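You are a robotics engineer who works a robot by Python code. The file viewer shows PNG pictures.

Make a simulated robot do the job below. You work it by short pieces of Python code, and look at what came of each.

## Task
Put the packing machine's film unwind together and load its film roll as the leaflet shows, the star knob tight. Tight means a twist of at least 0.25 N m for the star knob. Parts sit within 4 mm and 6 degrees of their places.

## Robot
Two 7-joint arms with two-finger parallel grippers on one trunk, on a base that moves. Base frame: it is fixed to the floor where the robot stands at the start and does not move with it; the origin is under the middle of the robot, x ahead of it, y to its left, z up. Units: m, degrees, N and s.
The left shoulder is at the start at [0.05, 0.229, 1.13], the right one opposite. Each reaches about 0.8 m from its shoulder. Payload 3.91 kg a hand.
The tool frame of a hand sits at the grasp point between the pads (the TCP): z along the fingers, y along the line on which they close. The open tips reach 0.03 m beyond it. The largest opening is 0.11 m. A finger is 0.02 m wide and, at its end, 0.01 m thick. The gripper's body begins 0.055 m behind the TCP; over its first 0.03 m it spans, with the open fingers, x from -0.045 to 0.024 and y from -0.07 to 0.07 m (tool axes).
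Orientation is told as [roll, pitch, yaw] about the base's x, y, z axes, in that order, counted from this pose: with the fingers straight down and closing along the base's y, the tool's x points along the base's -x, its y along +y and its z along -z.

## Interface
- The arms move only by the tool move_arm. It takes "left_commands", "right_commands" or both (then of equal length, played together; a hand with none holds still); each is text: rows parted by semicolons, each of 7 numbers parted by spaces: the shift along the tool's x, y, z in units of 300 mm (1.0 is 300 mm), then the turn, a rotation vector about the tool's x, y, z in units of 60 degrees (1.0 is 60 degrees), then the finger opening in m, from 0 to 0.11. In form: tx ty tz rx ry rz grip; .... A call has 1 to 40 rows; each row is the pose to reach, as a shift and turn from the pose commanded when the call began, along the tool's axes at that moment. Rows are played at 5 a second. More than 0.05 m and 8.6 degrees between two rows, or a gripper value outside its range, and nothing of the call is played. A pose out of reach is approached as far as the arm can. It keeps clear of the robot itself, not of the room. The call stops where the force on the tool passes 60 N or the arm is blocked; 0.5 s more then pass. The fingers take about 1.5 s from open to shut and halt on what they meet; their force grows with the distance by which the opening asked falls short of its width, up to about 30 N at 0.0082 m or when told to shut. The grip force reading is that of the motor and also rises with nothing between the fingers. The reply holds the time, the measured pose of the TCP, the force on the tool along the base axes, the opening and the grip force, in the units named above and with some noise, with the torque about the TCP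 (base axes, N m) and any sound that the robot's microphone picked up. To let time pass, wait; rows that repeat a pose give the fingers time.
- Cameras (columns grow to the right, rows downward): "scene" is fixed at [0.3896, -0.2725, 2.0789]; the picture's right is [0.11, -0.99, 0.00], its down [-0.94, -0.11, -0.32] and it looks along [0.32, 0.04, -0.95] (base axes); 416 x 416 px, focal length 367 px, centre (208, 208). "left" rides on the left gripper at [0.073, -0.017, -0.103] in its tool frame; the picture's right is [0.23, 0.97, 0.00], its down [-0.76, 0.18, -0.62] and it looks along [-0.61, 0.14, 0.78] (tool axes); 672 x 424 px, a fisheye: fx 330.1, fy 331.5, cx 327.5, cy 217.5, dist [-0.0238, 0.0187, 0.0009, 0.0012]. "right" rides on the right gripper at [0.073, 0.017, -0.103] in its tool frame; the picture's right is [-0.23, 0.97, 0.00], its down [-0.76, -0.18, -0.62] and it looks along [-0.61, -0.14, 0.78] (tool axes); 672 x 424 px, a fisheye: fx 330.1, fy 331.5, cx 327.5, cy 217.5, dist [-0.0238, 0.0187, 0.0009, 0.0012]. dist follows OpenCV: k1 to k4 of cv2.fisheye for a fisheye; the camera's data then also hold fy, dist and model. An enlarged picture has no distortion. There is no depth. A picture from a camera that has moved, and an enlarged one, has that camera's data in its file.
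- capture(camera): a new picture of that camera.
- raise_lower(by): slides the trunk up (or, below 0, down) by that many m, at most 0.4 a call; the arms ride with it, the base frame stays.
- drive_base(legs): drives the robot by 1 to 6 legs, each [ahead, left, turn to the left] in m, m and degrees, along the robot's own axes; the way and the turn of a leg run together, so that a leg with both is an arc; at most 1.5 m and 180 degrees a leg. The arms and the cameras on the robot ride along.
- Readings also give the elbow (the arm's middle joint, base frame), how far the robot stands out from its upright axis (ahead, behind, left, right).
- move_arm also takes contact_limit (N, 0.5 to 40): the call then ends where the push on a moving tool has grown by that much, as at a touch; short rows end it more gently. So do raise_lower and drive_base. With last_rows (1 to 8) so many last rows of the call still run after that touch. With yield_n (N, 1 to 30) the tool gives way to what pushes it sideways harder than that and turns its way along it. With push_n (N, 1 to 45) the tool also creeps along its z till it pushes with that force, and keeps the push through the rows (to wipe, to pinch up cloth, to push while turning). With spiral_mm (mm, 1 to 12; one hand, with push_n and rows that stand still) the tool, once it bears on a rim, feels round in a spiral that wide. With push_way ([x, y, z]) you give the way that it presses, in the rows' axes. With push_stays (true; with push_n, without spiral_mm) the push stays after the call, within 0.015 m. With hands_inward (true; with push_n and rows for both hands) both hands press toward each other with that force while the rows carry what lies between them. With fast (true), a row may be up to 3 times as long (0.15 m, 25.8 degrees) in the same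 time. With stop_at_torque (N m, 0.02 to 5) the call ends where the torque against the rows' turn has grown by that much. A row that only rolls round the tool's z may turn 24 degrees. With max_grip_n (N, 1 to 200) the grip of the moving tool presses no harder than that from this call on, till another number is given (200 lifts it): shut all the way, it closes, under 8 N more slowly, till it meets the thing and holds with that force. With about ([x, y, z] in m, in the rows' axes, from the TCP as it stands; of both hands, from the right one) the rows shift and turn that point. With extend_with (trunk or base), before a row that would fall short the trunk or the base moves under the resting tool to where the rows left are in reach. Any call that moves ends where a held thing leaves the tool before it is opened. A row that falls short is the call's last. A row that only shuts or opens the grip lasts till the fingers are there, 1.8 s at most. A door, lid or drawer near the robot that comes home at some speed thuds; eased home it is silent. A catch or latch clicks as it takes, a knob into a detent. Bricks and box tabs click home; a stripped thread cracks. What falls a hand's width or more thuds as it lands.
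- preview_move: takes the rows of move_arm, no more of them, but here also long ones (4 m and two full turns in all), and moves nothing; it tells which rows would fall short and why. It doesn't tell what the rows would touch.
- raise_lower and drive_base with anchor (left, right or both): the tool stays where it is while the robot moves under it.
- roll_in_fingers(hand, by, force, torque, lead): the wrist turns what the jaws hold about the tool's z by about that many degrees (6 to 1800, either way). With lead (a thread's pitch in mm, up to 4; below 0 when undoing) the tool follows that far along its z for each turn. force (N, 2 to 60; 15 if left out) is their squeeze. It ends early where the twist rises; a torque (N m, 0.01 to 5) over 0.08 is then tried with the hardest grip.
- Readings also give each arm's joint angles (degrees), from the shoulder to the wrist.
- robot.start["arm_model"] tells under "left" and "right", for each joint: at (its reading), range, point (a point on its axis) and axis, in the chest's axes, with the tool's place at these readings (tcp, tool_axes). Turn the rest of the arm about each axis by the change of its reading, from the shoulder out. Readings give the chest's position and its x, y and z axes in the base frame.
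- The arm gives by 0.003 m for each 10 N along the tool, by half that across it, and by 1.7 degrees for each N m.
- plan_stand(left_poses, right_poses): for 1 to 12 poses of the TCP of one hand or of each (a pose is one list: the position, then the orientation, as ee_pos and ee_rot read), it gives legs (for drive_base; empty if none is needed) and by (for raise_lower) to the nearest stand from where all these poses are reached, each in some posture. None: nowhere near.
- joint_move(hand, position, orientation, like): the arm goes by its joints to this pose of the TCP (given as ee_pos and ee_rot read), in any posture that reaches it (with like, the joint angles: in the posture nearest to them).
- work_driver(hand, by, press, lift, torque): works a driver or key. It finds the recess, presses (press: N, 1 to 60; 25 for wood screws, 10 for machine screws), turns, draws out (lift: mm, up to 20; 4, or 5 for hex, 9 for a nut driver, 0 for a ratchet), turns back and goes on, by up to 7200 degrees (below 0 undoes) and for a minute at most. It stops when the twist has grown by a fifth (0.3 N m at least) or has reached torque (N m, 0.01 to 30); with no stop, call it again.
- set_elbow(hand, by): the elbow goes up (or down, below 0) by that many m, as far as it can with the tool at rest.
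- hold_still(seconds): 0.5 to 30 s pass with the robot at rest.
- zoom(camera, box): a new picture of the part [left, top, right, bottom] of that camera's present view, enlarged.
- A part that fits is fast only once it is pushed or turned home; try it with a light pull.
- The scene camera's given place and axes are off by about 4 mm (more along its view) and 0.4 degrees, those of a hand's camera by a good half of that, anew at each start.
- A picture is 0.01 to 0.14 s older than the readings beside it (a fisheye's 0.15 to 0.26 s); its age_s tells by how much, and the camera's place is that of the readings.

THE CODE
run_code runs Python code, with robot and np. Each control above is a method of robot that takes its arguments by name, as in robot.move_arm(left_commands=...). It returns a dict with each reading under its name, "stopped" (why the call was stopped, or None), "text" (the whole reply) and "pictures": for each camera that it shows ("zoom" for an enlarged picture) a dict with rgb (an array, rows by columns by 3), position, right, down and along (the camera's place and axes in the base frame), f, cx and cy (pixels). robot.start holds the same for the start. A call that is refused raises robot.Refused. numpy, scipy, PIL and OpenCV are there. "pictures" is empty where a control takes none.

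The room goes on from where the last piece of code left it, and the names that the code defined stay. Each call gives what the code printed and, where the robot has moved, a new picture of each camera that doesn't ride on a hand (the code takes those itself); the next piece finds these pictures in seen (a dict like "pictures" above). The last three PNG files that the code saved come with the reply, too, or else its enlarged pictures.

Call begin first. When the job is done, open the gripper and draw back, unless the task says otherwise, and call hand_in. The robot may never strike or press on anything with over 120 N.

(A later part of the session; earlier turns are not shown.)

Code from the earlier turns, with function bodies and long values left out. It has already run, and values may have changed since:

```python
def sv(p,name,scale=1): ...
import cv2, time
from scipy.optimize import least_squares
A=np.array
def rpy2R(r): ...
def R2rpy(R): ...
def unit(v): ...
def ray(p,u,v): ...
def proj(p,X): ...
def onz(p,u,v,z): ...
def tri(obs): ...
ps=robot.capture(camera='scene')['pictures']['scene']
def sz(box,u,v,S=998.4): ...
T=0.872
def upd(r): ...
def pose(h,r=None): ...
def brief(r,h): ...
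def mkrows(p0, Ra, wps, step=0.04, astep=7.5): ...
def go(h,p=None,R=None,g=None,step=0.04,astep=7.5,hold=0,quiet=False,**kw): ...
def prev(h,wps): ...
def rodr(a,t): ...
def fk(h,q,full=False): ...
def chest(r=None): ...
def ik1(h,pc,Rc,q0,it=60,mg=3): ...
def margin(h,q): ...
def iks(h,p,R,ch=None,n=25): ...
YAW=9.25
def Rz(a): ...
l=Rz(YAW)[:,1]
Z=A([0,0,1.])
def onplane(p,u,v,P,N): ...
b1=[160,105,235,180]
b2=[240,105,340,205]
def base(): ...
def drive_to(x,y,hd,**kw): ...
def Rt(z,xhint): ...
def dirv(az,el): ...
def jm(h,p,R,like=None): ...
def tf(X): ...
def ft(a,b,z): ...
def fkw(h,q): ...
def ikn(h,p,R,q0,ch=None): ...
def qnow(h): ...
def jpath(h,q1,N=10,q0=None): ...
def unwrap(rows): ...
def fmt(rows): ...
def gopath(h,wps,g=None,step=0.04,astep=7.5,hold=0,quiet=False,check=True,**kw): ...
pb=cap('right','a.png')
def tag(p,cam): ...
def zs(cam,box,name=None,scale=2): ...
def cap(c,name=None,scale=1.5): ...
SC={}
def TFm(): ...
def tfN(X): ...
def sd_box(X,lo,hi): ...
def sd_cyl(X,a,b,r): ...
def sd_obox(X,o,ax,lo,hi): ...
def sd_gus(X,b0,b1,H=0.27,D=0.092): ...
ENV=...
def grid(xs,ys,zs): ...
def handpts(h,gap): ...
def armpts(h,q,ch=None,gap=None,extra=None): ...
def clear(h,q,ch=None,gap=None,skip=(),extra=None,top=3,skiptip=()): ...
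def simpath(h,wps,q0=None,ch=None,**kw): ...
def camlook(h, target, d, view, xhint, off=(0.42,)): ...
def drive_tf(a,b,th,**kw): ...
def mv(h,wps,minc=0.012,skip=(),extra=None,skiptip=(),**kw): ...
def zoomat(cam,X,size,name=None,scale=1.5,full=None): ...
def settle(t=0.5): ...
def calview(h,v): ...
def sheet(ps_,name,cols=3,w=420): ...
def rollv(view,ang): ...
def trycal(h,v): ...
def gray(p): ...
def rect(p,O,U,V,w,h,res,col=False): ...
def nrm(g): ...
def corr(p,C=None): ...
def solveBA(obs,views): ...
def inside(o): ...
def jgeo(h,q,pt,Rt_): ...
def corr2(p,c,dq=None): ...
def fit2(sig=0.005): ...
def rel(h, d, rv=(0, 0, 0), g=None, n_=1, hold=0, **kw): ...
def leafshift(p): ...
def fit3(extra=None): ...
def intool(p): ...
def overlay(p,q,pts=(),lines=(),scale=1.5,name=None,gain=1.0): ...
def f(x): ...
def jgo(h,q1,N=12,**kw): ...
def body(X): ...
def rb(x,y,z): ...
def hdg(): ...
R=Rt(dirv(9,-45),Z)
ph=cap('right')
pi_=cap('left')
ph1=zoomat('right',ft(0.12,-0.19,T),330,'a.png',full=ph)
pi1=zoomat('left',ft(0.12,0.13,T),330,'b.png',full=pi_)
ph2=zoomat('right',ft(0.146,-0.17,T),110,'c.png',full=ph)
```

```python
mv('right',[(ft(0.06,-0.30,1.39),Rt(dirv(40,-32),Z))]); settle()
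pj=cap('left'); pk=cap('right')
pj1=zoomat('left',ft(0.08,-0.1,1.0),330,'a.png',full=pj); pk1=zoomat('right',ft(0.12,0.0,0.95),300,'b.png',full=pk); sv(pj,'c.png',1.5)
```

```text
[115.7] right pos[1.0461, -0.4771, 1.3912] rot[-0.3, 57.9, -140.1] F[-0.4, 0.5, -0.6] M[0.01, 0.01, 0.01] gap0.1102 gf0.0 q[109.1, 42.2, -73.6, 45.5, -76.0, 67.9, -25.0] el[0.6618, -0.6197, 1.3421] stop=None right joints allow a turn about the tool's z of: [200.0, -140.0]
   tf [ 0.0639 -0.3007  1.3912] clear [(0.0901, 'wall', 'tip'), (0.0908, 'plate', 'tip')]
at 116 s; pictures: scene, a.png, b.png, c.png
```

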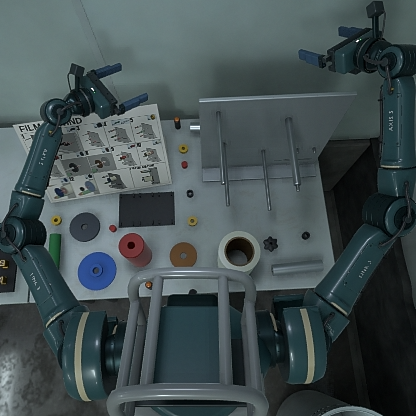

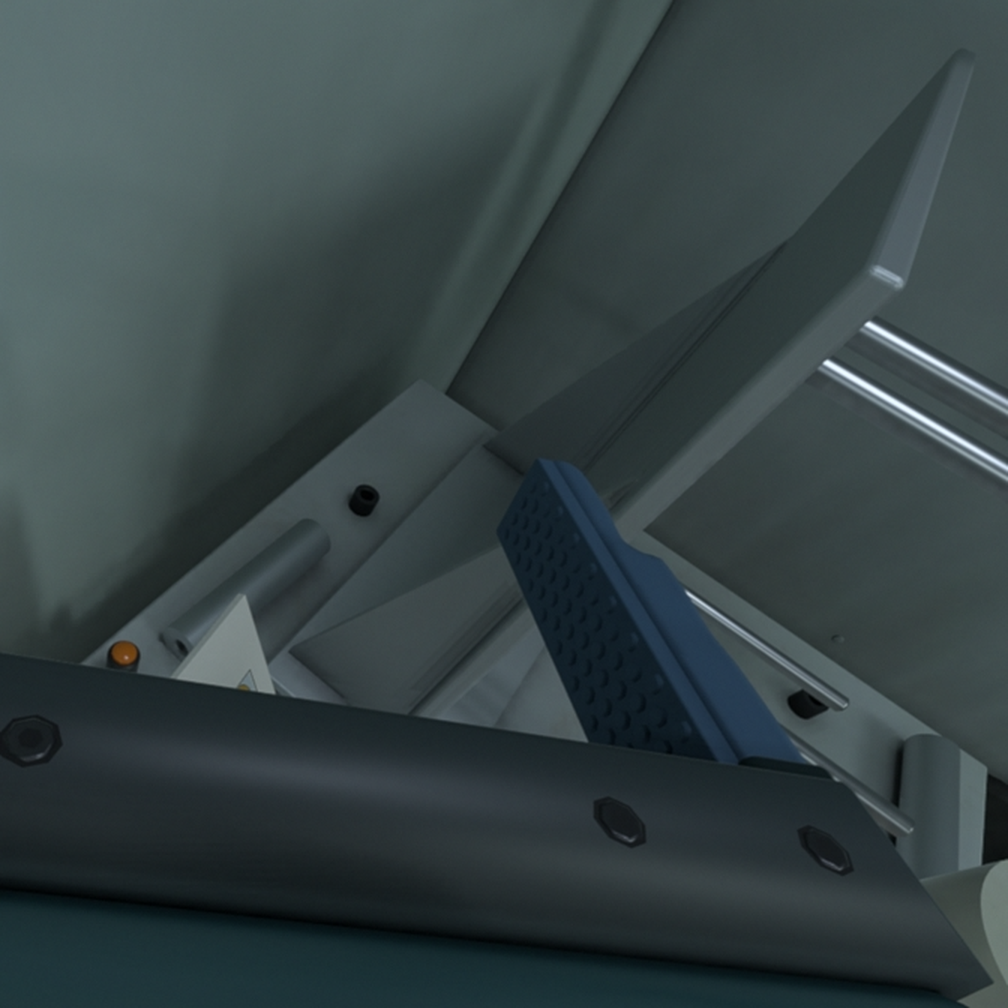

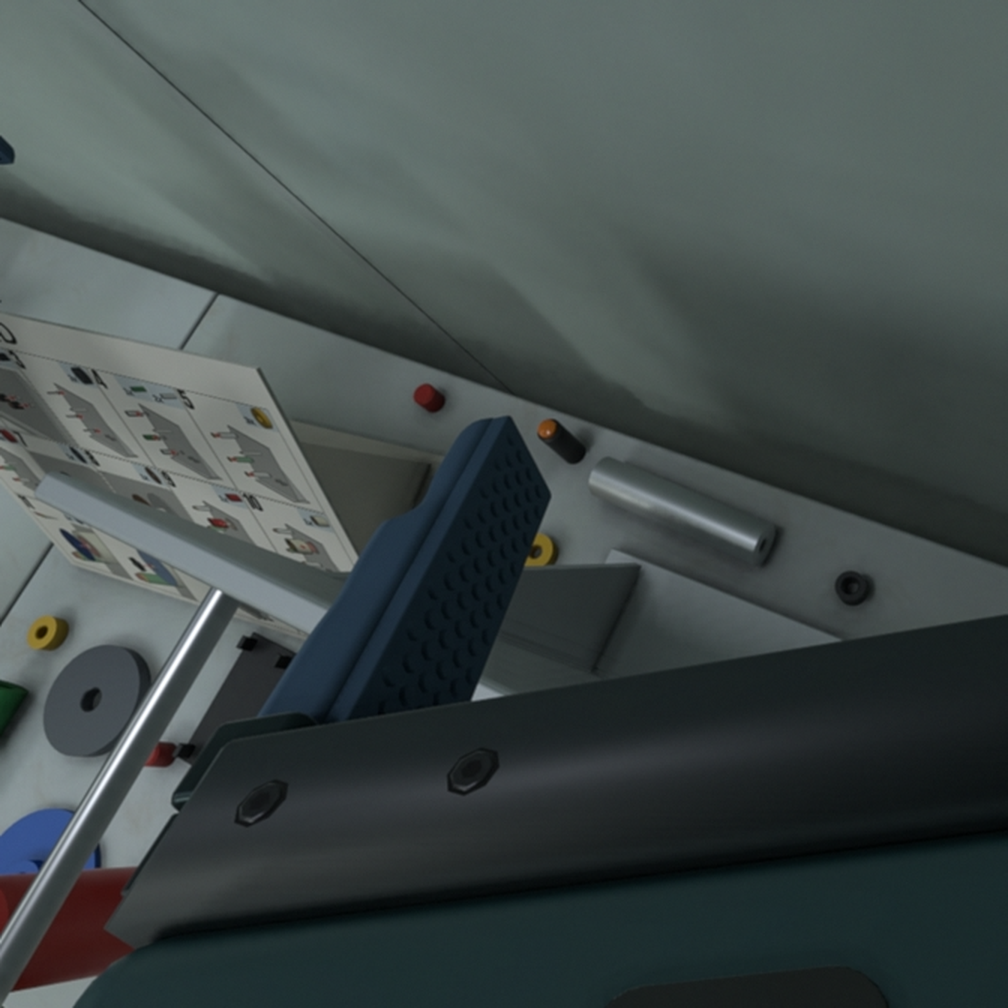

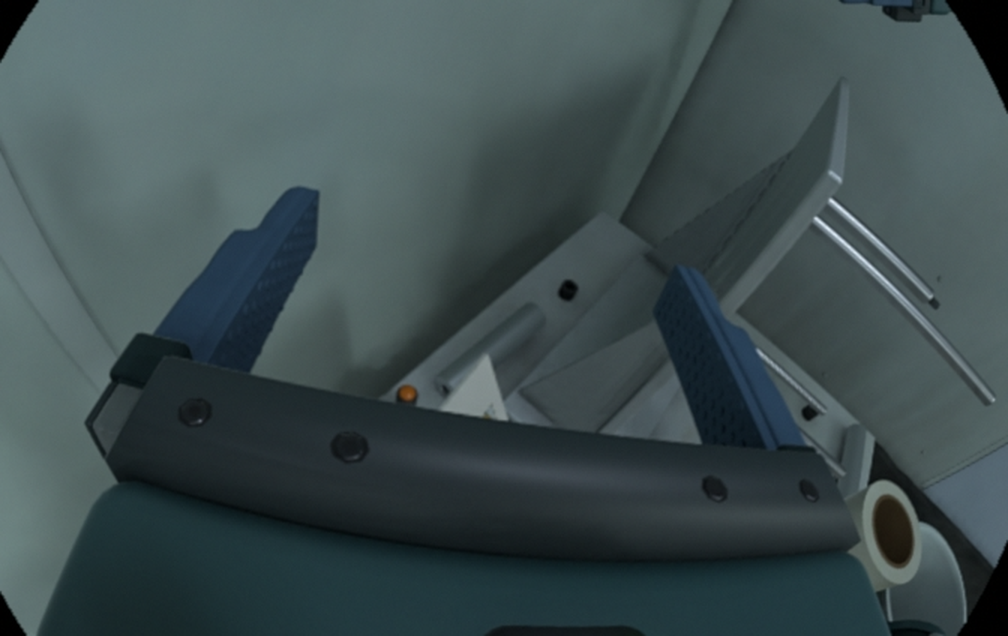

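```python
def U(p,u,v,s=1.5): return (corr(p),(u+0.5)/s-0.5,(v+0.5)/s-0.5)
def T3(*o): X,e=tri([U(*x) for x in o]); return tf(X),e
def OZ(p,u,v,z,s=1.5): return tf(onz(*U(p,u,v,s),z))
def OP(p,u,v,P,N,s=1.5): return tf(onplane(*U(p,u,v,s),P,N))
print('sp3 top',T3((ph2,602,460),(pj1,366,494),(pk1,851,587)))
print('sens2 top',T3((pi1,616,415),(pj1,124,653),(pk1,547,429)))
print('cap3 top',T3((pi1,372,381),(pk1,425,394)))
print('y3 top',T3((pi1,607,561),(ph1,169,587)))
print('footBL',T3((pi1,695,539),(ph1,235,544),(pk1,611,550)))
print('gusL foot',T3((pi1,735,550),(ph1,268,543),(pk1,637,565)))
print('leafTR',T3((pi1,601,509),(pj1,243,595),(pk1,260,367)))
print('plateTL',T3((pj1,888,276),(pk1,48,484)))
print('gray2 Lend',T3((pi1,668,456),(pj1,178,643)),'Rend',T3((ph2,247,492),(pk1,764,545)))
print('footBR',OZ(ph1,715,455,0.882),'gusR foot',OZ(ph1,677,468,0.882),'prop',OZ(pi1,527,465,T),OZ(pi1,200,447,T))
print('gusR top',OP(pj1,790,240,ft(0,-0.372,0),l),OP(pj1,484,446,ft(0,-0.372,0),l))
print('tableback',OZ(pi1,400,343,T),OZ(ph1,600,353,T))
# wall seam: vertical line seen from two sides
def planeN(p,a_,b_): o,d1=ray(*U(p,*a_)); _,d2=ray(*U(p,*b_)); return o,unit(np.cross(d1,d2))
o1,n1=planeN(pi1,(245,0),(358,335)); o2,n2=planeN(pk1,(79,0),(509,389))
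for z in (0.9,1.2): X=np.linalg.solve(A([n1,n2,Z]),[o1@n1,o2@n2,z]); print('seam',tf(X))
o1,n1=planeN(pj1,(675,0),(447,393)); o2,n2=planeN(pb,(611,0),(609,165))
for z in (0.9,1.2): X=np.linalg.solve(A([n1,n2,Z]),[o1@n1,o2@n2,z]); print('corner',tf(X))
```

```text
sp3 top (array([ 0.1454, -0.1979,  0.8977]), [0.9, 0.6, 0.8])
sens2 top (array([0.1741, 0.0862, 0.9318]), [1.8, 1.9, 0.3])
cap3 top (array([0.1752, 0.2493, 0.8967]), [0.1, 0.1])
y3 top (array([0.0797, 0.0691, 0.8939]), [0.5, 0.5])
footBL (array([0.1054, 0.0064, 0.8884]), [0.3, 0.3, 0.5])
gusL foot (array([ 0.1015, -0.0234,  0.8916]), [0.9, 0.5, 0.5])
leafTR (array([0.0961, 0.1288, 1.1437]), [0.2, 1.6, 1.7])
plateTL (array([0.0011, 0.0033, 1.2883]), [1.4, 1.4])
gray2 Lend (array([0.1612, 0.037 , 0.8959]), [0.6, 0.6]) Rend (array([ 0.1547, -0.1171,  0.8898]), [0.2, 0.2])
footBR [ 0.1057 -0.3967  0.882 ] gusR foot [ 0.101 -0.366  0.882] prop [0.1396 0.1333 0.872 ] [0.1132 0.3559 0.872 ]
gusR top [ 0.0057 -0.372   1.1718] [ 0.0983 -0.372   0.8833]
tableback [0.2106 0.2376 0.872 ] [ 0.2085 -0.3282  0.872 ]
seam [0.2475 0.2872 0.9   ]
seam [0.2467 0.2856 1.2   ]
Traceback (most recent call last):
  File "code47", line 22, in <module>
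    o1,n1=planeN(pj1,(675,0),(447,393)); o2,n2=planeN(pb,(611,0),(609,165))
                                               ~~~~~~^^^^^^^^^^^^^^^^^^^^^^
  File "code47", line 19, in planeN
    def planeN(p,a_,b_): o,d1=ray(*U(p,*a_)); _,d2=ray(*U(p,*b_)); return o,unit(np.cross(d1,d2))
                                   ~^^^^^^^
  File "code47", line 2, in U
    def U(p,u,v,s=1.5): return (corr(p),(u+0.5)/s-0.5,(v+0.5)/s-0.5)
                                ~~~~^^^
  File "code31", line 29, in corr
    c=(C or CORR)[p['cam']]; q=dict(p); B=np.eye(3) if p['cam']=='scene' else p['Rt']
                  ~^^^^^^^
KeyError: 'cam'
at 116 s; pictures: none, as the robot has not moved
```

```python
ENV['wall']=lambda X:0.242-X[...,0]
ENV['rwall']=lambda X:X[...,1]+0.76
PV=[]
def shoot(h,targets):
    settle(); f=cap(h); out=[zoomat(h,X,s,full=f) for X,s in targets]; return out
SH0={'s1':(-0.043,1.236),'s2':(-0.065,1.064),'s3':(-0.196,1.004),'main':(-0.241,1.187),'pin1':(-0.308,1.006),'pin2':(-0.363,1.006)}
mv('left',[camlook('left',ft(-0.12,-0.10,1.12),0.46,dirv(-50,-28),Z)])
PV+=shoot('left',[(ft(-0.12,-0.06,1.2),200),(ft(-0.12,-0.15,1.02),200)])
mv('right',[(ft(-0.08,-0.42,1.40),Rt(dirv(40,-30),Z)),camlook('right',ft(-0.11,-0.22,1.08),0.42,dirv(55,-35),Z)])
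PV+=shoot('right',[(ft(-0.12,-0.17,1.2),240),(ft(-0.1,-0.22,1.02),240)])
sheet(PV,'a.png',2,672)
```

```text
PREVIEW: left hand would fall short: row 9, 10 (row 9: joint 4 at its end (1 is at the shoulder); short by 0.005 m and 0.0 degrees; the last pose is in reach with the trunk moved by -0.15 m; with extend_with the robot looks for a place from which the rows are in reach)
Traceback (most recent call last):
  File "code48", line 8, in <module>
    mv('left',[camlook('left',ft(-0.12,-0.10,1.12),0.46,dirv(-50,-28),Z)])
    ~~^^^^^^^^^^^^^^^^^^^^^^^^^^^^^^^^^^^^^^^^^^^^^^^^^^^^^^^^^^^^^^^^^^^^
  File "code27", line 6, in mv
    r=gopath(h,wps,**kw)
  File "code22", line 18, in gopath
    if 'would fall short' in t: print('PREVIEW:',t); raise RuntimeError('short')
                                                     ^^^^^^^^^^^^^^^^^^^^^^^^^^^
RuntimeError: short
at 116 s; pictures: scene
```

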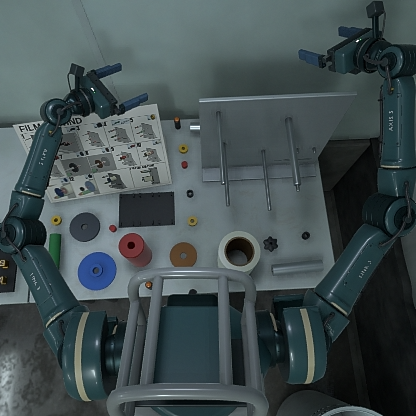

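```python
T=0.877
BENV={'top':lambda X:sd_box(X,[-0.437,-0.414,T-0.032],[0.21,2.5,T]),
'apron':lambda X:sd_box(X,[-0.412,-0.39,T-0.11],[0.19,2.5,T-0.02]),
'legR':lambda X:sd_cyl(X,[-0.375,-0.355,0],[-0.375,-0.355,T-0.05],0.03),
'legL':lambda X:sd_cyl(X,[-0.37,0.515,0],[-0.37,0.515,T-0.05],0.03),
'legL2':lambda X:sd_cyl(X,[-0.36,0.64,0],[-0.36,0.64,T-0.05],0.03),
'drum':lambda X:sd_cyl(X,[-1.036,-0.468,0],[-1.036,-0.468,0.615],0.215),
'rwall':lambda X:X[...,1]+0.75}
def bodypts(zc):
    P=[];Rr=[];N=[]
    def add(p,r,nm): p=A(p,float).reshape(-1,3); P.append(p); Rr.extend([r]*len(p)); N.extend([nm]*len(p))
    add(grid([-0.035],[0],zc+np.linspace(-0.27,-0.18,4)),0.064,'waist')
    add(grid([-0.08,-0.035,0.01],np.linspace(-0.125,0.125,5),[zc-0.335]),0.04,'pelvis')
    add(grid([0.0],[0],[zc-0.37,zc-0.42]),0.062,'crotch')
    add(grid([-0.042],[-0.13,-0.08,0.08,0.13],[zc-0.397]),0.06,'hip')
    add(grid([-0.042],[-0.155,0.155],[zc-0.37,zc-0.42]),0.033,'hip')
    add(grid([0.11,0.0,-0.1,-0.2,-0.25],[-0.09,0,0.09],[zc-0.06,zc+0.1]),0.055,'chest')
    add(grid([0.04,-0.04],[-0.04,0.04],[zc-0.11]),0.055,'chest')
    add(grid([0.0,0.05,0.1],[-0.229,0.229,-0.17,0.17],[zc]),0.095,'shoulder')
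    add(grid([0.1,-0.1],[-0.09,0.09],[zc+0.2,zc+0.3]),0.05,'head')
    hz=zc-0.397; Lk=0.40; dz=(hz-0.10)/2; kx=-0.042+np.sqrt(max(Lk**2-dz**2,0.0))+0.045
    for s in(-1,1):
        for t in np.linspace(0.15,1,7): add([-0.042+(kx+0.042)*t,s*0.128,hz-dz*t],0.062,'thigh')
        for t in np.linspace(0,1,5): add([kx+(-0.04-kx)*t,s*0.135,hz-dz-dz*t],0.06,'shin')
        add(grid([-0.12,0,0.08],[s*0.135],[0.04]),0.045,'foot')
    return np.vstack(P),A(Rr),N
def chp(a,b,th,zc): return ft(a,b,zc),Rz(YAW+th)
def bclear(a,b,th,zc,top=3):
    P,rr,nm=bodypts(zc); X=P@Rz(th).T+A([a,b,0]); out=[]
    for k,f in {**{k:f for k,f in ENV.items() if k not in('table','rwall')},**BENV}.items():
        d=f(X)-rr; i=d.argmin(); out.append((round(float(d[i]),4),k,nm[i]))
    out.sort(); return out[:top]
def stand():
    cp,cR=chest(); X=tf(cp); return A([X[0],X[1],np.degrees(np.arctan2(cR[1,0],cR[0,0]))-YAW,X[2]])
def sweep(s0,s1,extra={}):
    worst=(9,); wb=(9,); N=int(max(np.linalg.norm((A(s1)-s0)[[0,1,3]])/0.02,abs(s1[2]-s0[2])/2,2))+1
    for t in np.linspace(0,1,N):
        s=A(s0)+(A(s1)-s0)*t; wb=min(wb,bclear(*s,top=1)[0])
        for h in('left','right'): worst=min(worst,clear(h,qnow(h),chp(*s),top=1,extra=extra.get(h))[0]+(h,))
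    return worst,wb
def drv(a=None,b=None,th=None,minc=0.03,minb=0.02,extra={},**kw):
    s0=stand(); s1=s0.copy()
    if a is not None: s1[0]=a
    if b is not None: s1[1]=b
    s2=s1.copy()
    if th is not None: s2[2]=th
    w1=sweep(s0,s1,extra); w2=sweep(s1,s2,extra); w=(min(w1[0],w2[0]),min(w1[1],w2[1]))
    if w[0][0]<minc or w[1][0]<minb: print('SWEEP?',w); raise RuntimeError('sweep')
    d=Rz(-s0[2])@A([*(s1-s0)[:2],0]); legs=[]
    if np.hypot(d[0],d[1])>0.003: legs.append([float(d[0]),float(d[1]),0.0])
    if abs(s2[2]-s0[2])>0.7: legs.append([0.0,0.0,float(s2[2]-s0[2])])
    if not legs: return
    r=upd(robot.drive_base(legs=legs,**kw)); print('stand',stand(),r['stopped'],'sweep',w,[l for l in r['text'].split('\n') if not l.startswith(('left_','right_','clock','trunk travel','robot x','stands out','chest'))]); return r
def lift(zc,minc=0.03,minb=0.015,extra={},**kw):
    s0=stand(); s1=s0.copy(); s1[3]=zc; w=sweep(s0,s1,extra) if 'anchor' not in kw else ((9,),sweep(s0,s1)[1])
    if w[0][0]<minc or w[1][0]<minb: print('SWEEP?',w); raise RuntimeError('sweep')
    r=upd(robot.raise_lower(by=float(zc-s0[3]),**kw)); print('stand',stand(),r['stopped'],'sweep',w); return r
print(stand(),bclear(*stand()))
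for zc in (1.27,1.13,1.0): P,rr,nm=bodypts(zc); print(zc,P[[i for i,x in enumerate(nm) if x=='thigh'][6]])
drv(a=-0.80,b=0.0,th=0)
mv('left',[camlook('left',ft(-0.12,-0.10,1.12),0.44,dirv(-50,-28),Z)])
PV+=shoot('left',[(ft(-0.12,-0.06,1.2),200),(ft(-0.12,-0.15,1.02),200)])
mv('right',[camlook('right',ft(-0.11,-0.22,1.08),0.42,dirv(55,-35),Z)])
PV+=shoot('right',[(ft(-0.12,-0.17,1.2),240),(ft(-0.1,-0.22,1.02),240)])
sheet(PV,'a.png',2,672)
```

```text
[-0.6225  0.0382  1.1835  1.257 ] [(0.1236, 'top', 'crotch'), (0.1282, 'apron', 'thigh'), (0.1478, 'roll', 'chest')]
1.27 [ 0.106  -0.128   0.4865]
1.13 [ 0.2476 -0.128   0.4165]
1.0 [ 0.314  -0.128   0.3515]
stand [-0.7974 -0.001  -0.1475  1.2566] None sweep ((0.0846, 'plate', 'tip', 'right'), (0.0913, 'drum', 'foot')) []
[119.7] left pos[0.6325, -0.0863, 1.2347] rot[-3.4, 79.5, 130.7] F[-0.4, 0.3, 0.6] M[-0.01, 0.01, 0.0] gap0.1101 gf0.0 q[76.6, 66.6, -71.5, 113.7, -66.7, 20.3, -26.6] el[0.2541, 0.2071, 1.2267] stop=None left joints allow a turn about the tool's z of: [150.0, -310.0]
   tf [-0.2815  0.1515  1.2347] clear [(0.1673, 's1', 'tip'), (0.1694, 'core', 'plug')]
[122.3] right pos[0.7016, -0.6414, 1.2206] rot[4.7, 72.8, -124.7] F[0.1, 0.8, 0.4] M[0.06, 0.02, 0.02] gap0.1102 gf0.1 q[72.0, 92.2, -68.9, 98.5, -30.5, 39.7, -64.4] el[0.2894, -0.8411, 1.2618] stop=None right joints allow a turn about the tool's z of: [230.0, -110.0]
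   tf [-0.3025 -0.4075  1.2206] clear [(0.1439, 'main', 'tip'), (0.1597, 'rwall', 'fore')]
at 123 s; pictures: scene, a.png
```

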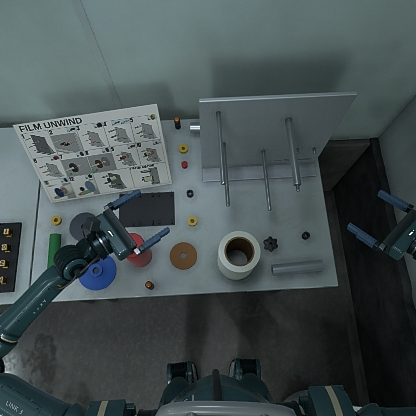

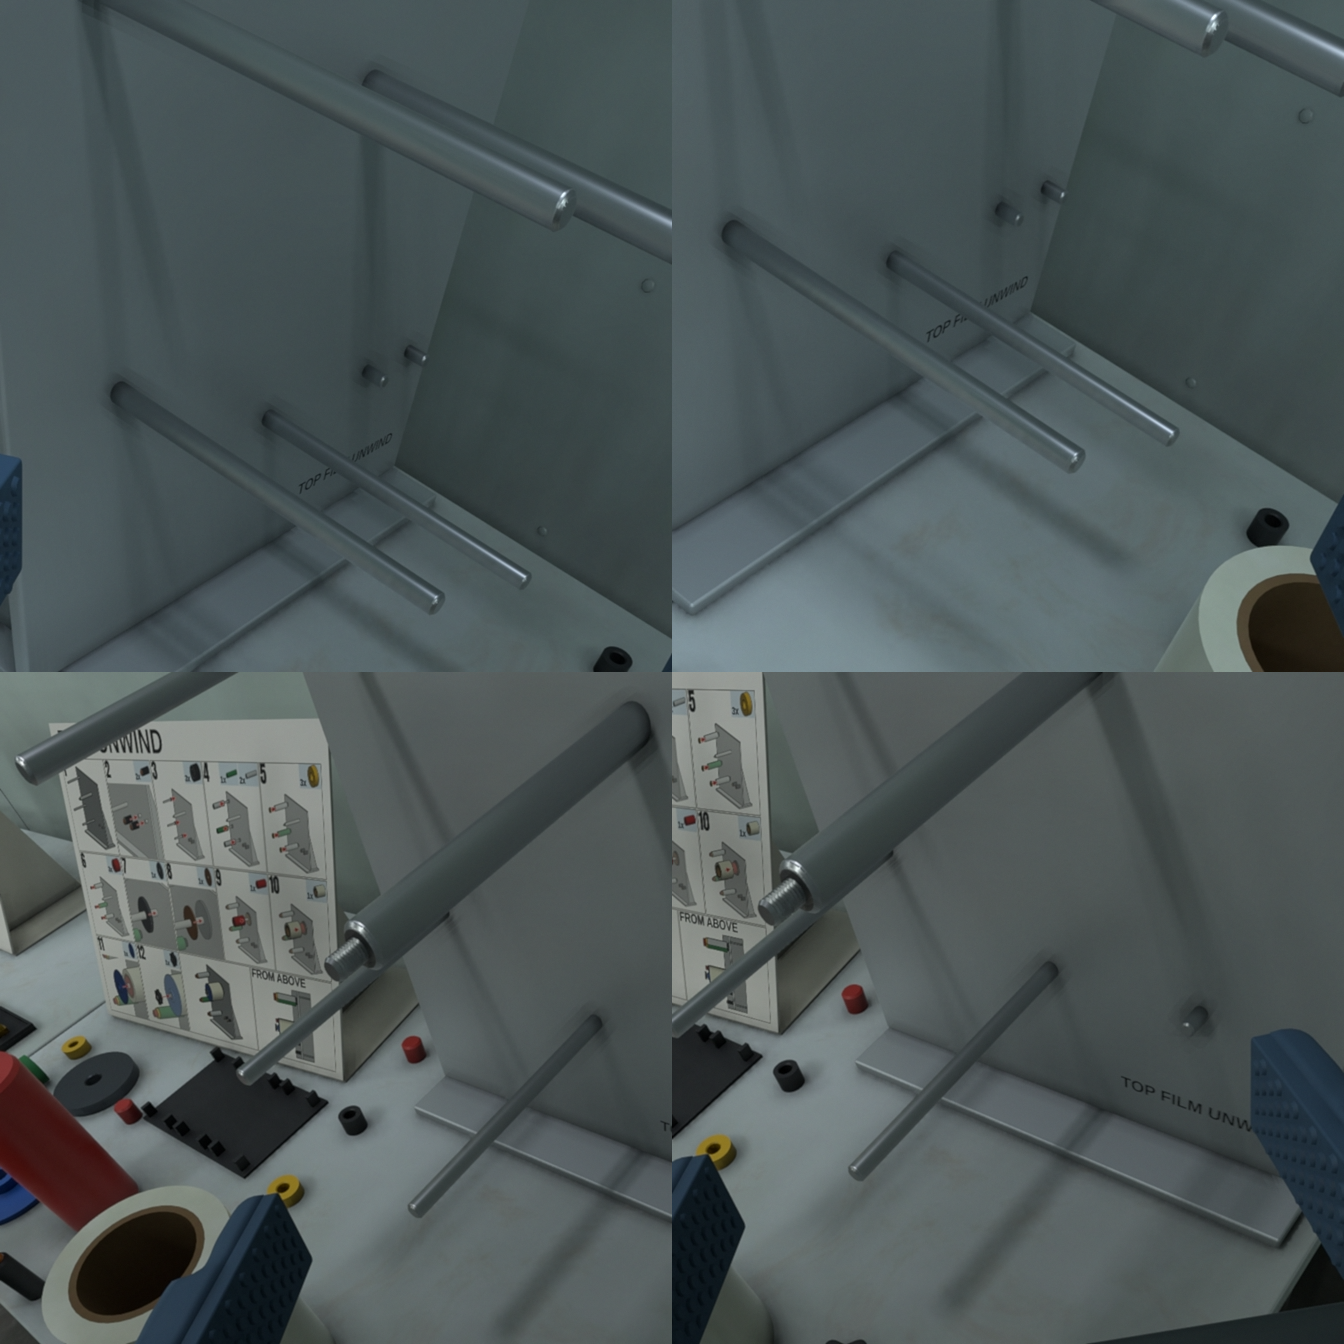

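```python
from scipy.ndimage import map_coordinates
def basis(u):
    u=unit(u); e1=unit(np.cross(u,[0,0,1.]) if abs(u[2])<0.9 else np.cross(u,[0,1.,0])); return u,e1,np.cross(u,e1)
def c_sides(C,a,b,r,t0=0.05,t1=0.95,N=16,sg=(-1,1)):
    u=unit(b-a); w=(C-a)-((C-a)@u)*u; d=np.linalg.norm(w); w=w/d; c=min(r/d,1); s=np.sqrt(1-c*c); P=[]
    for k in sg: P.append(a+np.linspace(t0,t1,N)[:,None]*(b-a)+r*(c*w+k*s*np.cross(u,w)))
    P=np.vstack(P); return P,np.tile(u,(len(P),1))
def c_circ(C,c,u,r,part='all',N=24,span=80):
    # part: all, near (side toward camera), far
    u=unit(u); w=(C-c)-((C-c)@u)*u; w=unit(w) if np.linalg.norm(w)>1e-6 else basis(u)[1]; e=np.cross(u,w)
    t=np.radians({'all':np.linspace(0,360,N,endpoint=False),'near':np.linspace(-span,span,N),'far':np.linspace(180-span,180+span,N)}[part])
    return c+r*(np.cos(t)[:,None]*w+np.sin(t)[:,None]*e), -np.sin(t)[:,None]*w+np.cos(t)[:,None]*e
def c_line(a,b,N=12,t0=0.05,t1=0.95):
    a=A(a,float); b=A(b,float); return a+np.linspace(t0,t1,N)[:,None]*(b-a),np.tile(unit(b-a),(N,1))
def feat(p):
    if '_f' not in p: p['_f']=cv2.GaussianBlur(np.sqrt(p['rgb'].astype(np.float32)+4),(0,0),1.0)
    return p['_f']
def edgefit(model,x0,views,sd=None,ws=(8,5,3),show=None,minedge=0.06,gain=1.5,cols=3,w_=440,verbose=True,crop=True):
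    # views: list of (picture, camera data); model(x,cam,i)-> list of (P,Tg)
    x=A(x0,float); x0=x.copy()
    def cur(x,i): L=model(x,views[i][1],i); return (np.vstack([a for a,b in L]),np.vstack([b for a,b in L])) if L else (np.zeros((0,3)),)*2
    for w in ws:
        M=[]
        for i,(p,q) in enumerate(views):
            P,Tg=cur(x,i)
            if not len(P): M.append(None); continue
            uv=proj(q,P); t=proj(q,P+Tg*1e-4)-uv; t/=np.linalg.norm(t,axis=1)[:,None]+1e-12; nn=np.c_[-t[:,1],t[:,0]]
            s=np.arange(-w-1,w+1.01,0.5); F=feat(p); prof=0
            for k in (-2,0,2):
                g=uv[:,None]+s[None,:,None]*nn[:,None]+k*t[:,None]
                prof=prof+np.stack([map_coordinates(F[...,c],[g[...,1],g[...,0]],order=1,mode='nearest') for c in range(3)],-1)/3
            gr=np.linalg.norm(prof[:,2:]-prof[:,:-2],axis=-1); ss=s[1:-1]; j=(gr*np.exp(-0.5*(ss/(1.2*w))**2))[:,1:-1].argmax(1)+1; ii=np.arange(len(P))
            a_,b_,c_=gr[ii,j-1],gr[ii,j],gr[ii,j+1]; den=a_-2*b_+c_; off=ss[j]+0.5*np.clip(0.5*(a_-c_)/np.where(np.abs(den)<1e-9,-1,den),-1,1)
            H,W=F.shape[:2]; ok=(b_>minedge)&(b_>=a_)&(b_>=c_)&(uv[:,0]>3)&(uv[:,0]<W-4)&(uv[:,1]>3)&(uv[:,1]<H-4)
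            M.append((uv+off[:,None]*nn,nn,ok))
        def fun(x):
            r=[]
            for i,m in enumerate(M):
                if m is None: continue
                r.append((((proj(views[i][1],cur(x,i)[0])-m[0])*m[1]).sum(1))[m[2]])
            r=np.concatenate(r)
            return np.r_[r,0.5*(x-x0)/A(sd)] if sd is not None else r
        s_=least_squares(fun,x,loss='cauchy',f_scale=max(0.6,w/6),x_scale=0.001); x=s_.x
    rr=fun(x)[:sum(m[2].sum() for m in M if m is not None)]
    if verbose: print('  edges',len(rr),'of',sum(len(m[2]) for m in M if m is not None),'inl',int((np.abs(rr)<1.2).sum()),'med',np.median(np.abs(rr)).round(2))
    if show:
        ims=[]
        for i,(p,q) in enumerate(views):
            P=cur(x,i)[0]
            if not len(P): continue
            uv=proj(q,P); H,W=p['rgb'].shape[:2]; c=(np.clip(uv.min(0),0,W)+np.clip(uv.max(0),0,W))/2; hs=min(max((uv.max(0)-uv.min(0)).max()/2*1.3+10,30),W/2)
            if not crop: c=A([W/2,H/2]); hs=W/2
            sc=w_/(2*hs); Mx=A([[sc,0,w_/2-c[0]*sc],[0,sc,w_/2-c[1]*sc]])
            im=cv2.warpAffine(np.clip(p['rgb']*float(gain),0,255).astype(np.uint8),Mx,(w_,w_),flags=cv2.INTER_CUBIC)
            for (u,v) in uv: cv2.circle(im,(int(round((u*sc+Mx[0,2])*16)),int(round((v*sc+Mx[1,2])*16))),20,(255,0,255),-1,cv2.LINE_AA,4)
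            ims.append(im)
        if isinstance(show,list): show.extend(ims)
        else: sheet(ims,show,min(cols,len(ims)),w_)
    return x
def U1(p,u,v): return (corr(p),u,v)
def scv(u,v):
    best=min(SC,key=lambda k:abs(k[0]+34.5-u)+abs(k[1]+34.5-v)); return SC[best]
psc=dict(ps); psc['cam']='scene'
for k,o in {'s1':[(PV[0],565,208),(PV[2],24,767-672),(psc,*sz(A([170,80,370,230])+A([0,-25,0,25]),109/416*998.4,268/416*998.4))],
 's2':[(PV[1],1077-672,461),(PV[2],243,1077-672)],'s3':[(PV[1],1173-672,437),(PV[3],856-672,1172-672)],
 'pin1':[(PV[1],1017-672,217),(PV[3],1188-672,1026-672)],
 's2b':[(PV[1],733-672,232),(psc,*sz(b1,850,510))],'s3b':[(PV[1],895-672,260),(PV[3],1050-672,969-672)],'mainb':[(PV[0],376,82),(PV[2],632,725-672)],
 'mainT':[(PV[3],768-672,910-672),(psc,*sz(b2,579,850))],'mainS':[(PV[3],793-672,888-672),(psc,*sz(b2,574,793))],'pin2':[(PV[1],1060-672,196),(psc,*sz(b2,745,473))]}.items():
    X,e=tri([U1(*x) for x in o]); print(k,tf(X),e)
```

```text
s1 [-0.2075 -0.0408  1.2416] [0.4, 0.5, 0.8]
s2 [-0.2072 -0.0622  1.0708] [0.9, 0.9]
s3 [-0.2068 -0.1925  1.0104] [0.5, 0.5]
pin1 [-0.0189 -0.3028  1.0109] [0.6, 0.6]
s2b [-0.0046 -0.0643  1.0697] [0.9, 0.9]
s3b [-0.0056 -0.1929  1.0104] [0.3, 0.3]
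mainb [-0.0063 -0.239   1.1932] [1.8, 1.8]
mainT [-0.2159 -0.2373  1.1911] [0.0, 0.0]
mainS [-0.2015 -0.2374  1.1919] [1.0, 1.0]
pin2 [-0.0193 -0.3584  1.0091] [2.1, 2.1]
at 123 s; pictures: none, as the robot has not moved
```

```python
sv1=zs('scene',[195,100,305,210]); sv2=zs('scene',[245,110,335,200]); sv3=zs('scene',[190,110,290,210])
VW=[(p,corr(p)) for p in PV+[sv2,sv3]]
def shaft_model(x,q,i,a0=-0.002):
    C=q['position']; tip=ft(x[0],x[1],x[2]); root=ft(a0,x[3],x[4]); u=unit(tip-root); r=x[5]
    return [c_sides(C,root,tip,r,0.03,0.95,20),c_circ(C,tip-u*0.0008,u,r-0.0002,'far',8,50)]
SHF={}; ims=[]
for k,x0 in {'s1':[-0.2075,-0.0408,1.2416,-0.042,1.2416,0.006],'s2':[-0.2072,-0.0622,1.0708,-0.0635,1.07,0.006],'s3':[-0.2068,-0.1925,1.0104,-0.193,1.0104,0.006],'main':[-0.2005,-0.2374,1.1919,-0.238,1.192,0.010]}.items():
    x=edgefit(shaft_model,x0,VW,sd=[.003]*5+[.001],ws=(5,3,2),show=ims if k=='s3' else None); SHF[k]=x; print(k,x,np.degrees((x[3]-x[1])/0.205),np.degrees((x[2]-x[4])/0.205))
sheet(ims,'a.png',3,440)
```

```text
edges 86 of 288 inl 76 med 0.43
s1 [-0.208  -0.0427  1.241  -0.0434  1.24    0.0058] -0.1808667575927056 0.2770101459071571
  edges 171 of 288 inl 164 med 0.2
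s2 [-0.2077 -0.0627  1.0704 -0.0629  1.0705  0.0059] -0.047032141349964765 -0.03068854617537177
  edges 226 of 288 inl 225 med 0.15
s3 [-0.2074 -0.1928  1.0103 -0.1932  1.0103  0.0059] -0.11424496892857587 -0.019250395233844586
  edges 151 of 288 inl 145 med 0.18
main [-0.2013 -0.2376  1.1904 -0.2382  1.1904  0.0099] -0.1632728851513392 -0.007772986547383873
Traceback (most recent call last):
  File "code51", line 10, in <module>
    sheet(ims,'a.png',3,440)
    ~~~~~^^^^^^^^^^^^^^^^^^^
  File "code27", line 25, in sheet
    im.save(name)
    ~~~~~~~^^^^^^
ValueError: cannot write empty image
at 123 s; pictures: none, as the robot has not moved
```

```python
import inspect
_old=edgefit
class SL(list):
    def __bool__(self): return True
mv('left',[camlook('left',ft(-0.27,0.33,0.9),0.48,dirv(-5,-58),Z)])
QV=shoot('left',[(ft(-0.26,0.42,0.88),200),(ft(-0.3,0.2,0.93),200)])
mv('right',[(ft(-0.36,-0.30,1.27),Rt(dirv(30,-30),Z)),camlook('right',ft(-0.32,-0.12,0.9),0.50,dirv(35,-60),Z)])
QV+=shoot('right',[(ft(-0.31,-0.25,0.88),170),(ft(-0.31,-0.03,0.94),220)])
sheet(QV,'a.png',2,672)
```

```text
PREVIEW: left hand would fall short: row 7, 8 (row 7: joint 4 at its end (1 is at the shoulder); short by 0.029 m and 5.0 degrees; the last pose is in reach with the trunk moved by -0.05 m; with extend_with the robot looks for a place from which the rows are in reach)
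Traceback (most recent call last):
  File "code52", line 6, in <module>
    mv('left',[camlook('left',ft(-0.27,0.33,0.9),0.48,dirv(-5,-58),Z)])
    ~~^^^^^^^^^^^^^^^^^^^^^^^^^^^^^^^^^^^^^^^^^^^^^^^^^^^^^^^^^^^^^^^^^
  File "code27", line 6, in mv
    r=gopath(h,wps,**kw)
  File "code22", line 18, in gopath
    if 'would fall short' in t: print('PREVIEW:',t); raise RuntimeError('short')
                                                     ^^^^^^^^^^^^^^^^^^^^^^^^^^^
RuntimeError: short
at 123 s; pictures: scene
```

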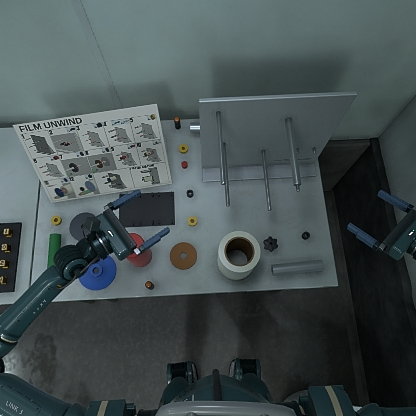

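```python
mv('left',[camlook('left',ft(-0.27,0.33,0.9),0.44,dirv(-5,-74),dirv(-5,0))])
QV=shoot('left',[(ft(-0.26,0.42,0.88),220),(ft(-0.3,0.2,0.93),220)])
mv('right',[(ft(-0.33,-0.30,1.27),Rt(dirv(30,-35),Z)),camlook('right',ft(-0.32,-0.14,0.9),0.44,dirv(45,-72),dirv(45,0))])
QV+=shoot('right',[(ft(-0.31,-0.26,0.88),190),(ft(-0.31,-0.03,0.94),240)])
sheet(QV,'a.png',2,672)
```

```text
[125.3] left pos[0.4897, 0.0943, 1.1963] rot[-4.2, 33.7, 175.1] F[0.1, 0.3, 0.6] M[-0.01, 0.0, -0.04] gap0.1101 gf0.0 q[93.1, 89.8, -71.6, 128.8, -95.0, 78.2, 27.4] el[0.1295, 0.2214, 1.2666] stop=None left joints allow a turn about the tool's z of: [200.0, -140.0]
   tf [-0.3934  0.3527  1.1963] clear [(0.1517, 'core', 'tip'), (0.2502, 'sens1', 'tip')]
[127.9] right pos[0.5354, -0.4663, 1.1903] rot[4.2, 35.4, -135.1] F[-0.2, -0.4, 0.5] M[0.01, 0.0, 0.03] gap0.1102 gf0.2 q[82.8, 75.3, -58.9, 143.2, -94.5, 78.4, 34.7] el[0.3775, -0.8192, 1.2579] stop=None right joints allow a turn about the tool's z of: [130.0, -200.0]
   tf [-0.4384 -0.2079  1.1903] clear [(0.1481, 'roll', 'tip'), (0.1735, 'main', 'tip')]
at 128 s; pictures: scene, a.png
```

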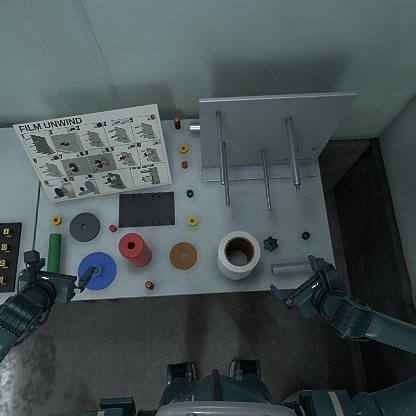

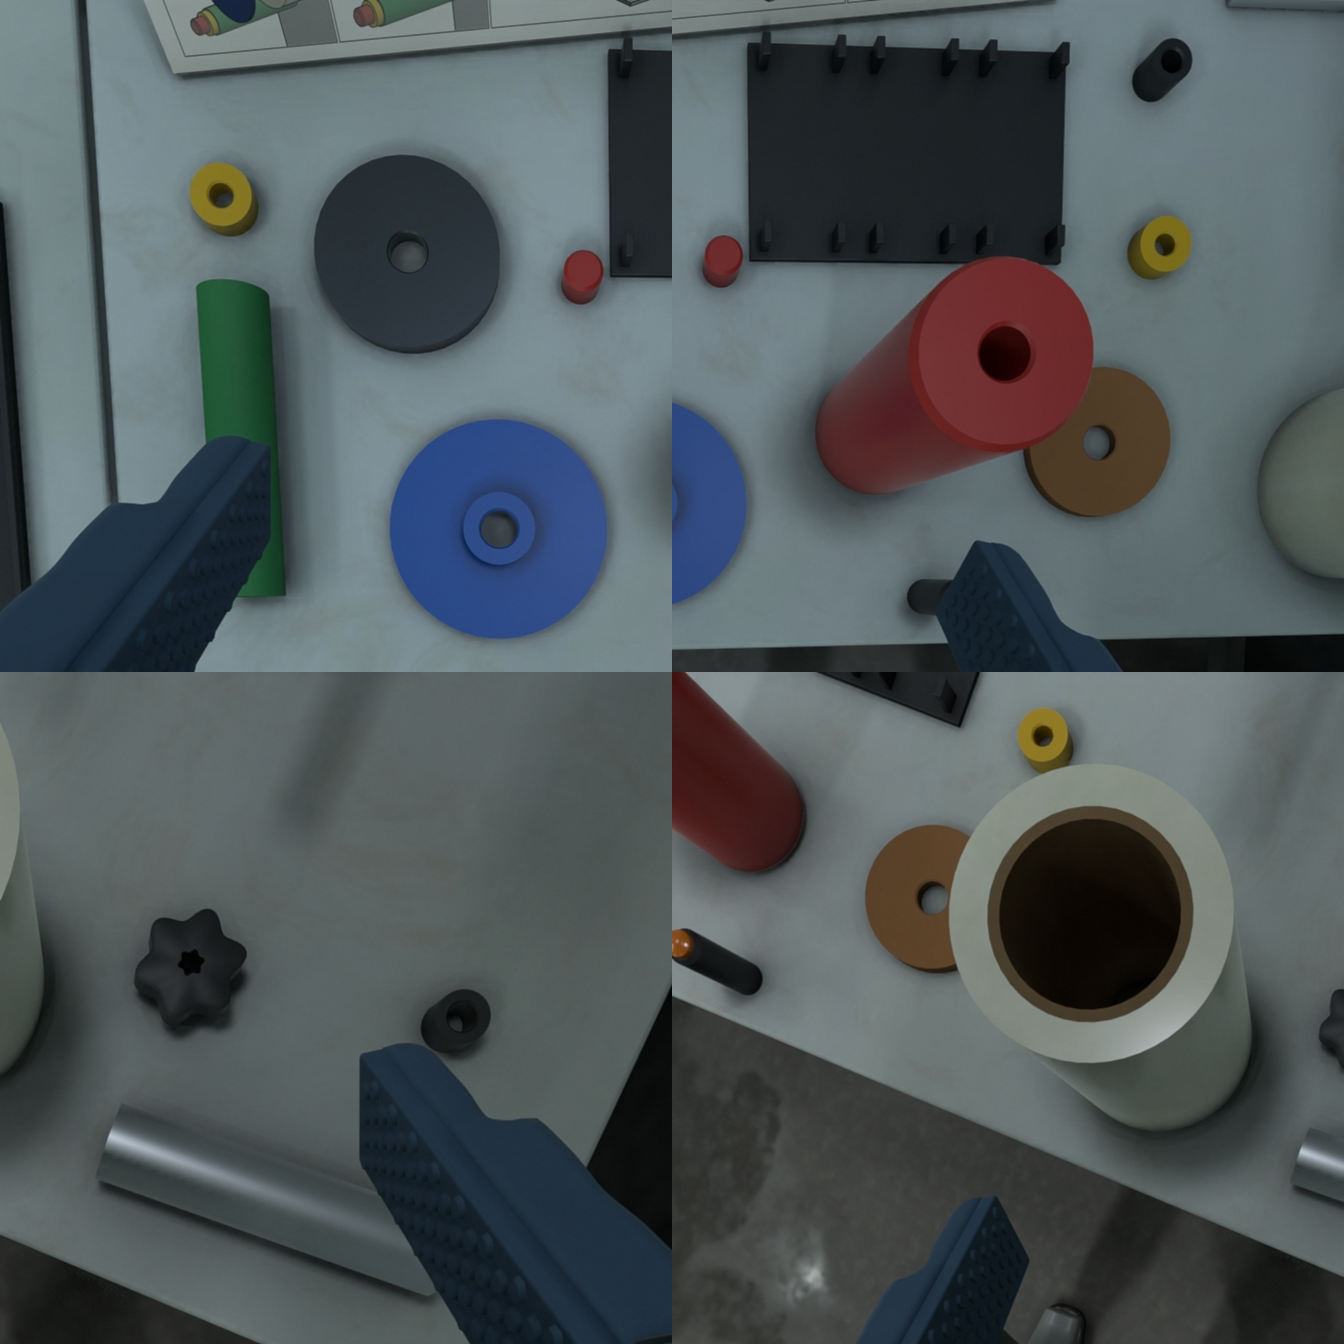

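```python
def vcyl_model(hole=True,bottom=True):
    def m(x,q,i):
        C=q['position']; top=ft(x[0],x[1],x[3]); bot=ft(x[0],x[1],x[4]); L=[c_circ(C,top,Z,x[2],'all',36)]
        if bottom: L+=[c_circ(C,bot,Z,x[2],'near',14,70)]
        if x[3]-x[4]>0.015 or True: L+=[c_sides(C,bot,top,x[2],0.2,0.8,4)]
        if hole: L.append(c_circ(C,top,Z,x[5],'all',16))
        return L
    return m
def scfor(X):
    u,v=proj(corr(psc),X); return scv(u,v)
init={'dark':((QV[0],407,252),0.048,0.010,0.0105,[QV[0]]),'y1':((QV[0],221,194),0.015,0.013,0.0065,[QV[0]]),'cap1':((QV[1],723-672,256),0.010,0.018,None,[QV[0],QV[1]]),
'core':((QV[1],1004-672,352),0.0365,0.16,0.011,[QV[1]]),'brown':((QV[1],1098-672,441),0.043,0.006,0.0105,[QV[1]]),'y2':((QV[1],1165-672,243),0.015,0.013,0.0065,[QV[1],QV[3]]),
'sp1':((QV[1],1172-672,59),0.011,0.02,0.0065,[QV[1],PV[2],PV[3]]),'sp2':((QV[2],463,1016-672),0.011,0.02,0.0065,[QV[2],PV[1]]),'roll':((QV[3],1090-672,913-672),0.056,0.16,0.042,[QV[3]]),'blue':((QV[0],498,528),0.056,0.005,None,[QV[0]]),'hub':((QV[0],498,528),0.018,0.015,0.0105,[QV[0]])}
PART={}; ims=SL()
for k,(o,r,hh,rh,vs) in init.items():
    X=onz(*U1(*o),T+hh); t_=tf(X); views=[(p,corr(p)) for p in vs+[scfor(X)]]
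    x=edgefit(vcyl_model(rh is not None,k!='hub'),[t_[0],t_[1],r,T+hh,T,rh or 0.005],views,sd=[.004,.004,.003,.006,.003,.002],ws=(9,6,4,2),show=ims,w_=260)
    PART[k]=x; print(k,x,'h',round(x[3]-x[4],4))
sheet(ims,'a.png',6,220)
```

```text
edges 116 of 148 inl 109 med 0.21
dark [-0.1972  0.4061  0.0495  0.8984  0.887   0.0101] h 0.0114
  edges 106 of 148 inl 102 med 0.19
y1 [-0.1702  0.5015  0.0156  0.9     0.8887  0.0063] h 0.0112
  edges 139 of 174 inl 138 med 0.18
cap1 [-0.208   0.3119  0.0107  0.9039  0.8863  0.005 ] h 0.0176
  edges 67 of 148 inl 59 med 0.25
core [-0.3025  0.2196  0.0358  1.0434  0.8803  0.0103] h 0.1631
  edges 67 of 148 inl 61 med 0.39
brown [-0.3104  0.0809  0.0442  0.8917  0.8843  0.01  ] h 0.0074
  edges 123 of 222 inl 115 med 0.3
y2 [-0.1953  0.0467  0.0158  0.8934  0.8848  0.0064] h 0.0086
  edges 167 of 296 inl 153 med 0.23
sp1 [-0.0967  0.0513  0.0117  0.9025  0.8818  0.0069] h 0.0206
  edges 126 of 222 inl 105 med 0.35
sp2 [-0.2644 -0.3262  0.0119  0.8975  0.8799  0.0071] h 0.0176
  edges 79 of 148 inl 78 med 0.14
roll [-0.3363 -0.0883  0.0598  1.0408  0.8841  0.0432] h 0.1567
  edges 67 of 116 inl 62 med 0.14
blue [-0.3452  0.3608  0.0616  0.8909  0.8847  0.005 ] h 0.0062
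  edges 82 of 120 inl 67 med 0.32
hub [-0.3452  0.3607  0.0198  0.9012  0.877   0.0107] h 0.0242
at 128 s; pictures: a.png
```

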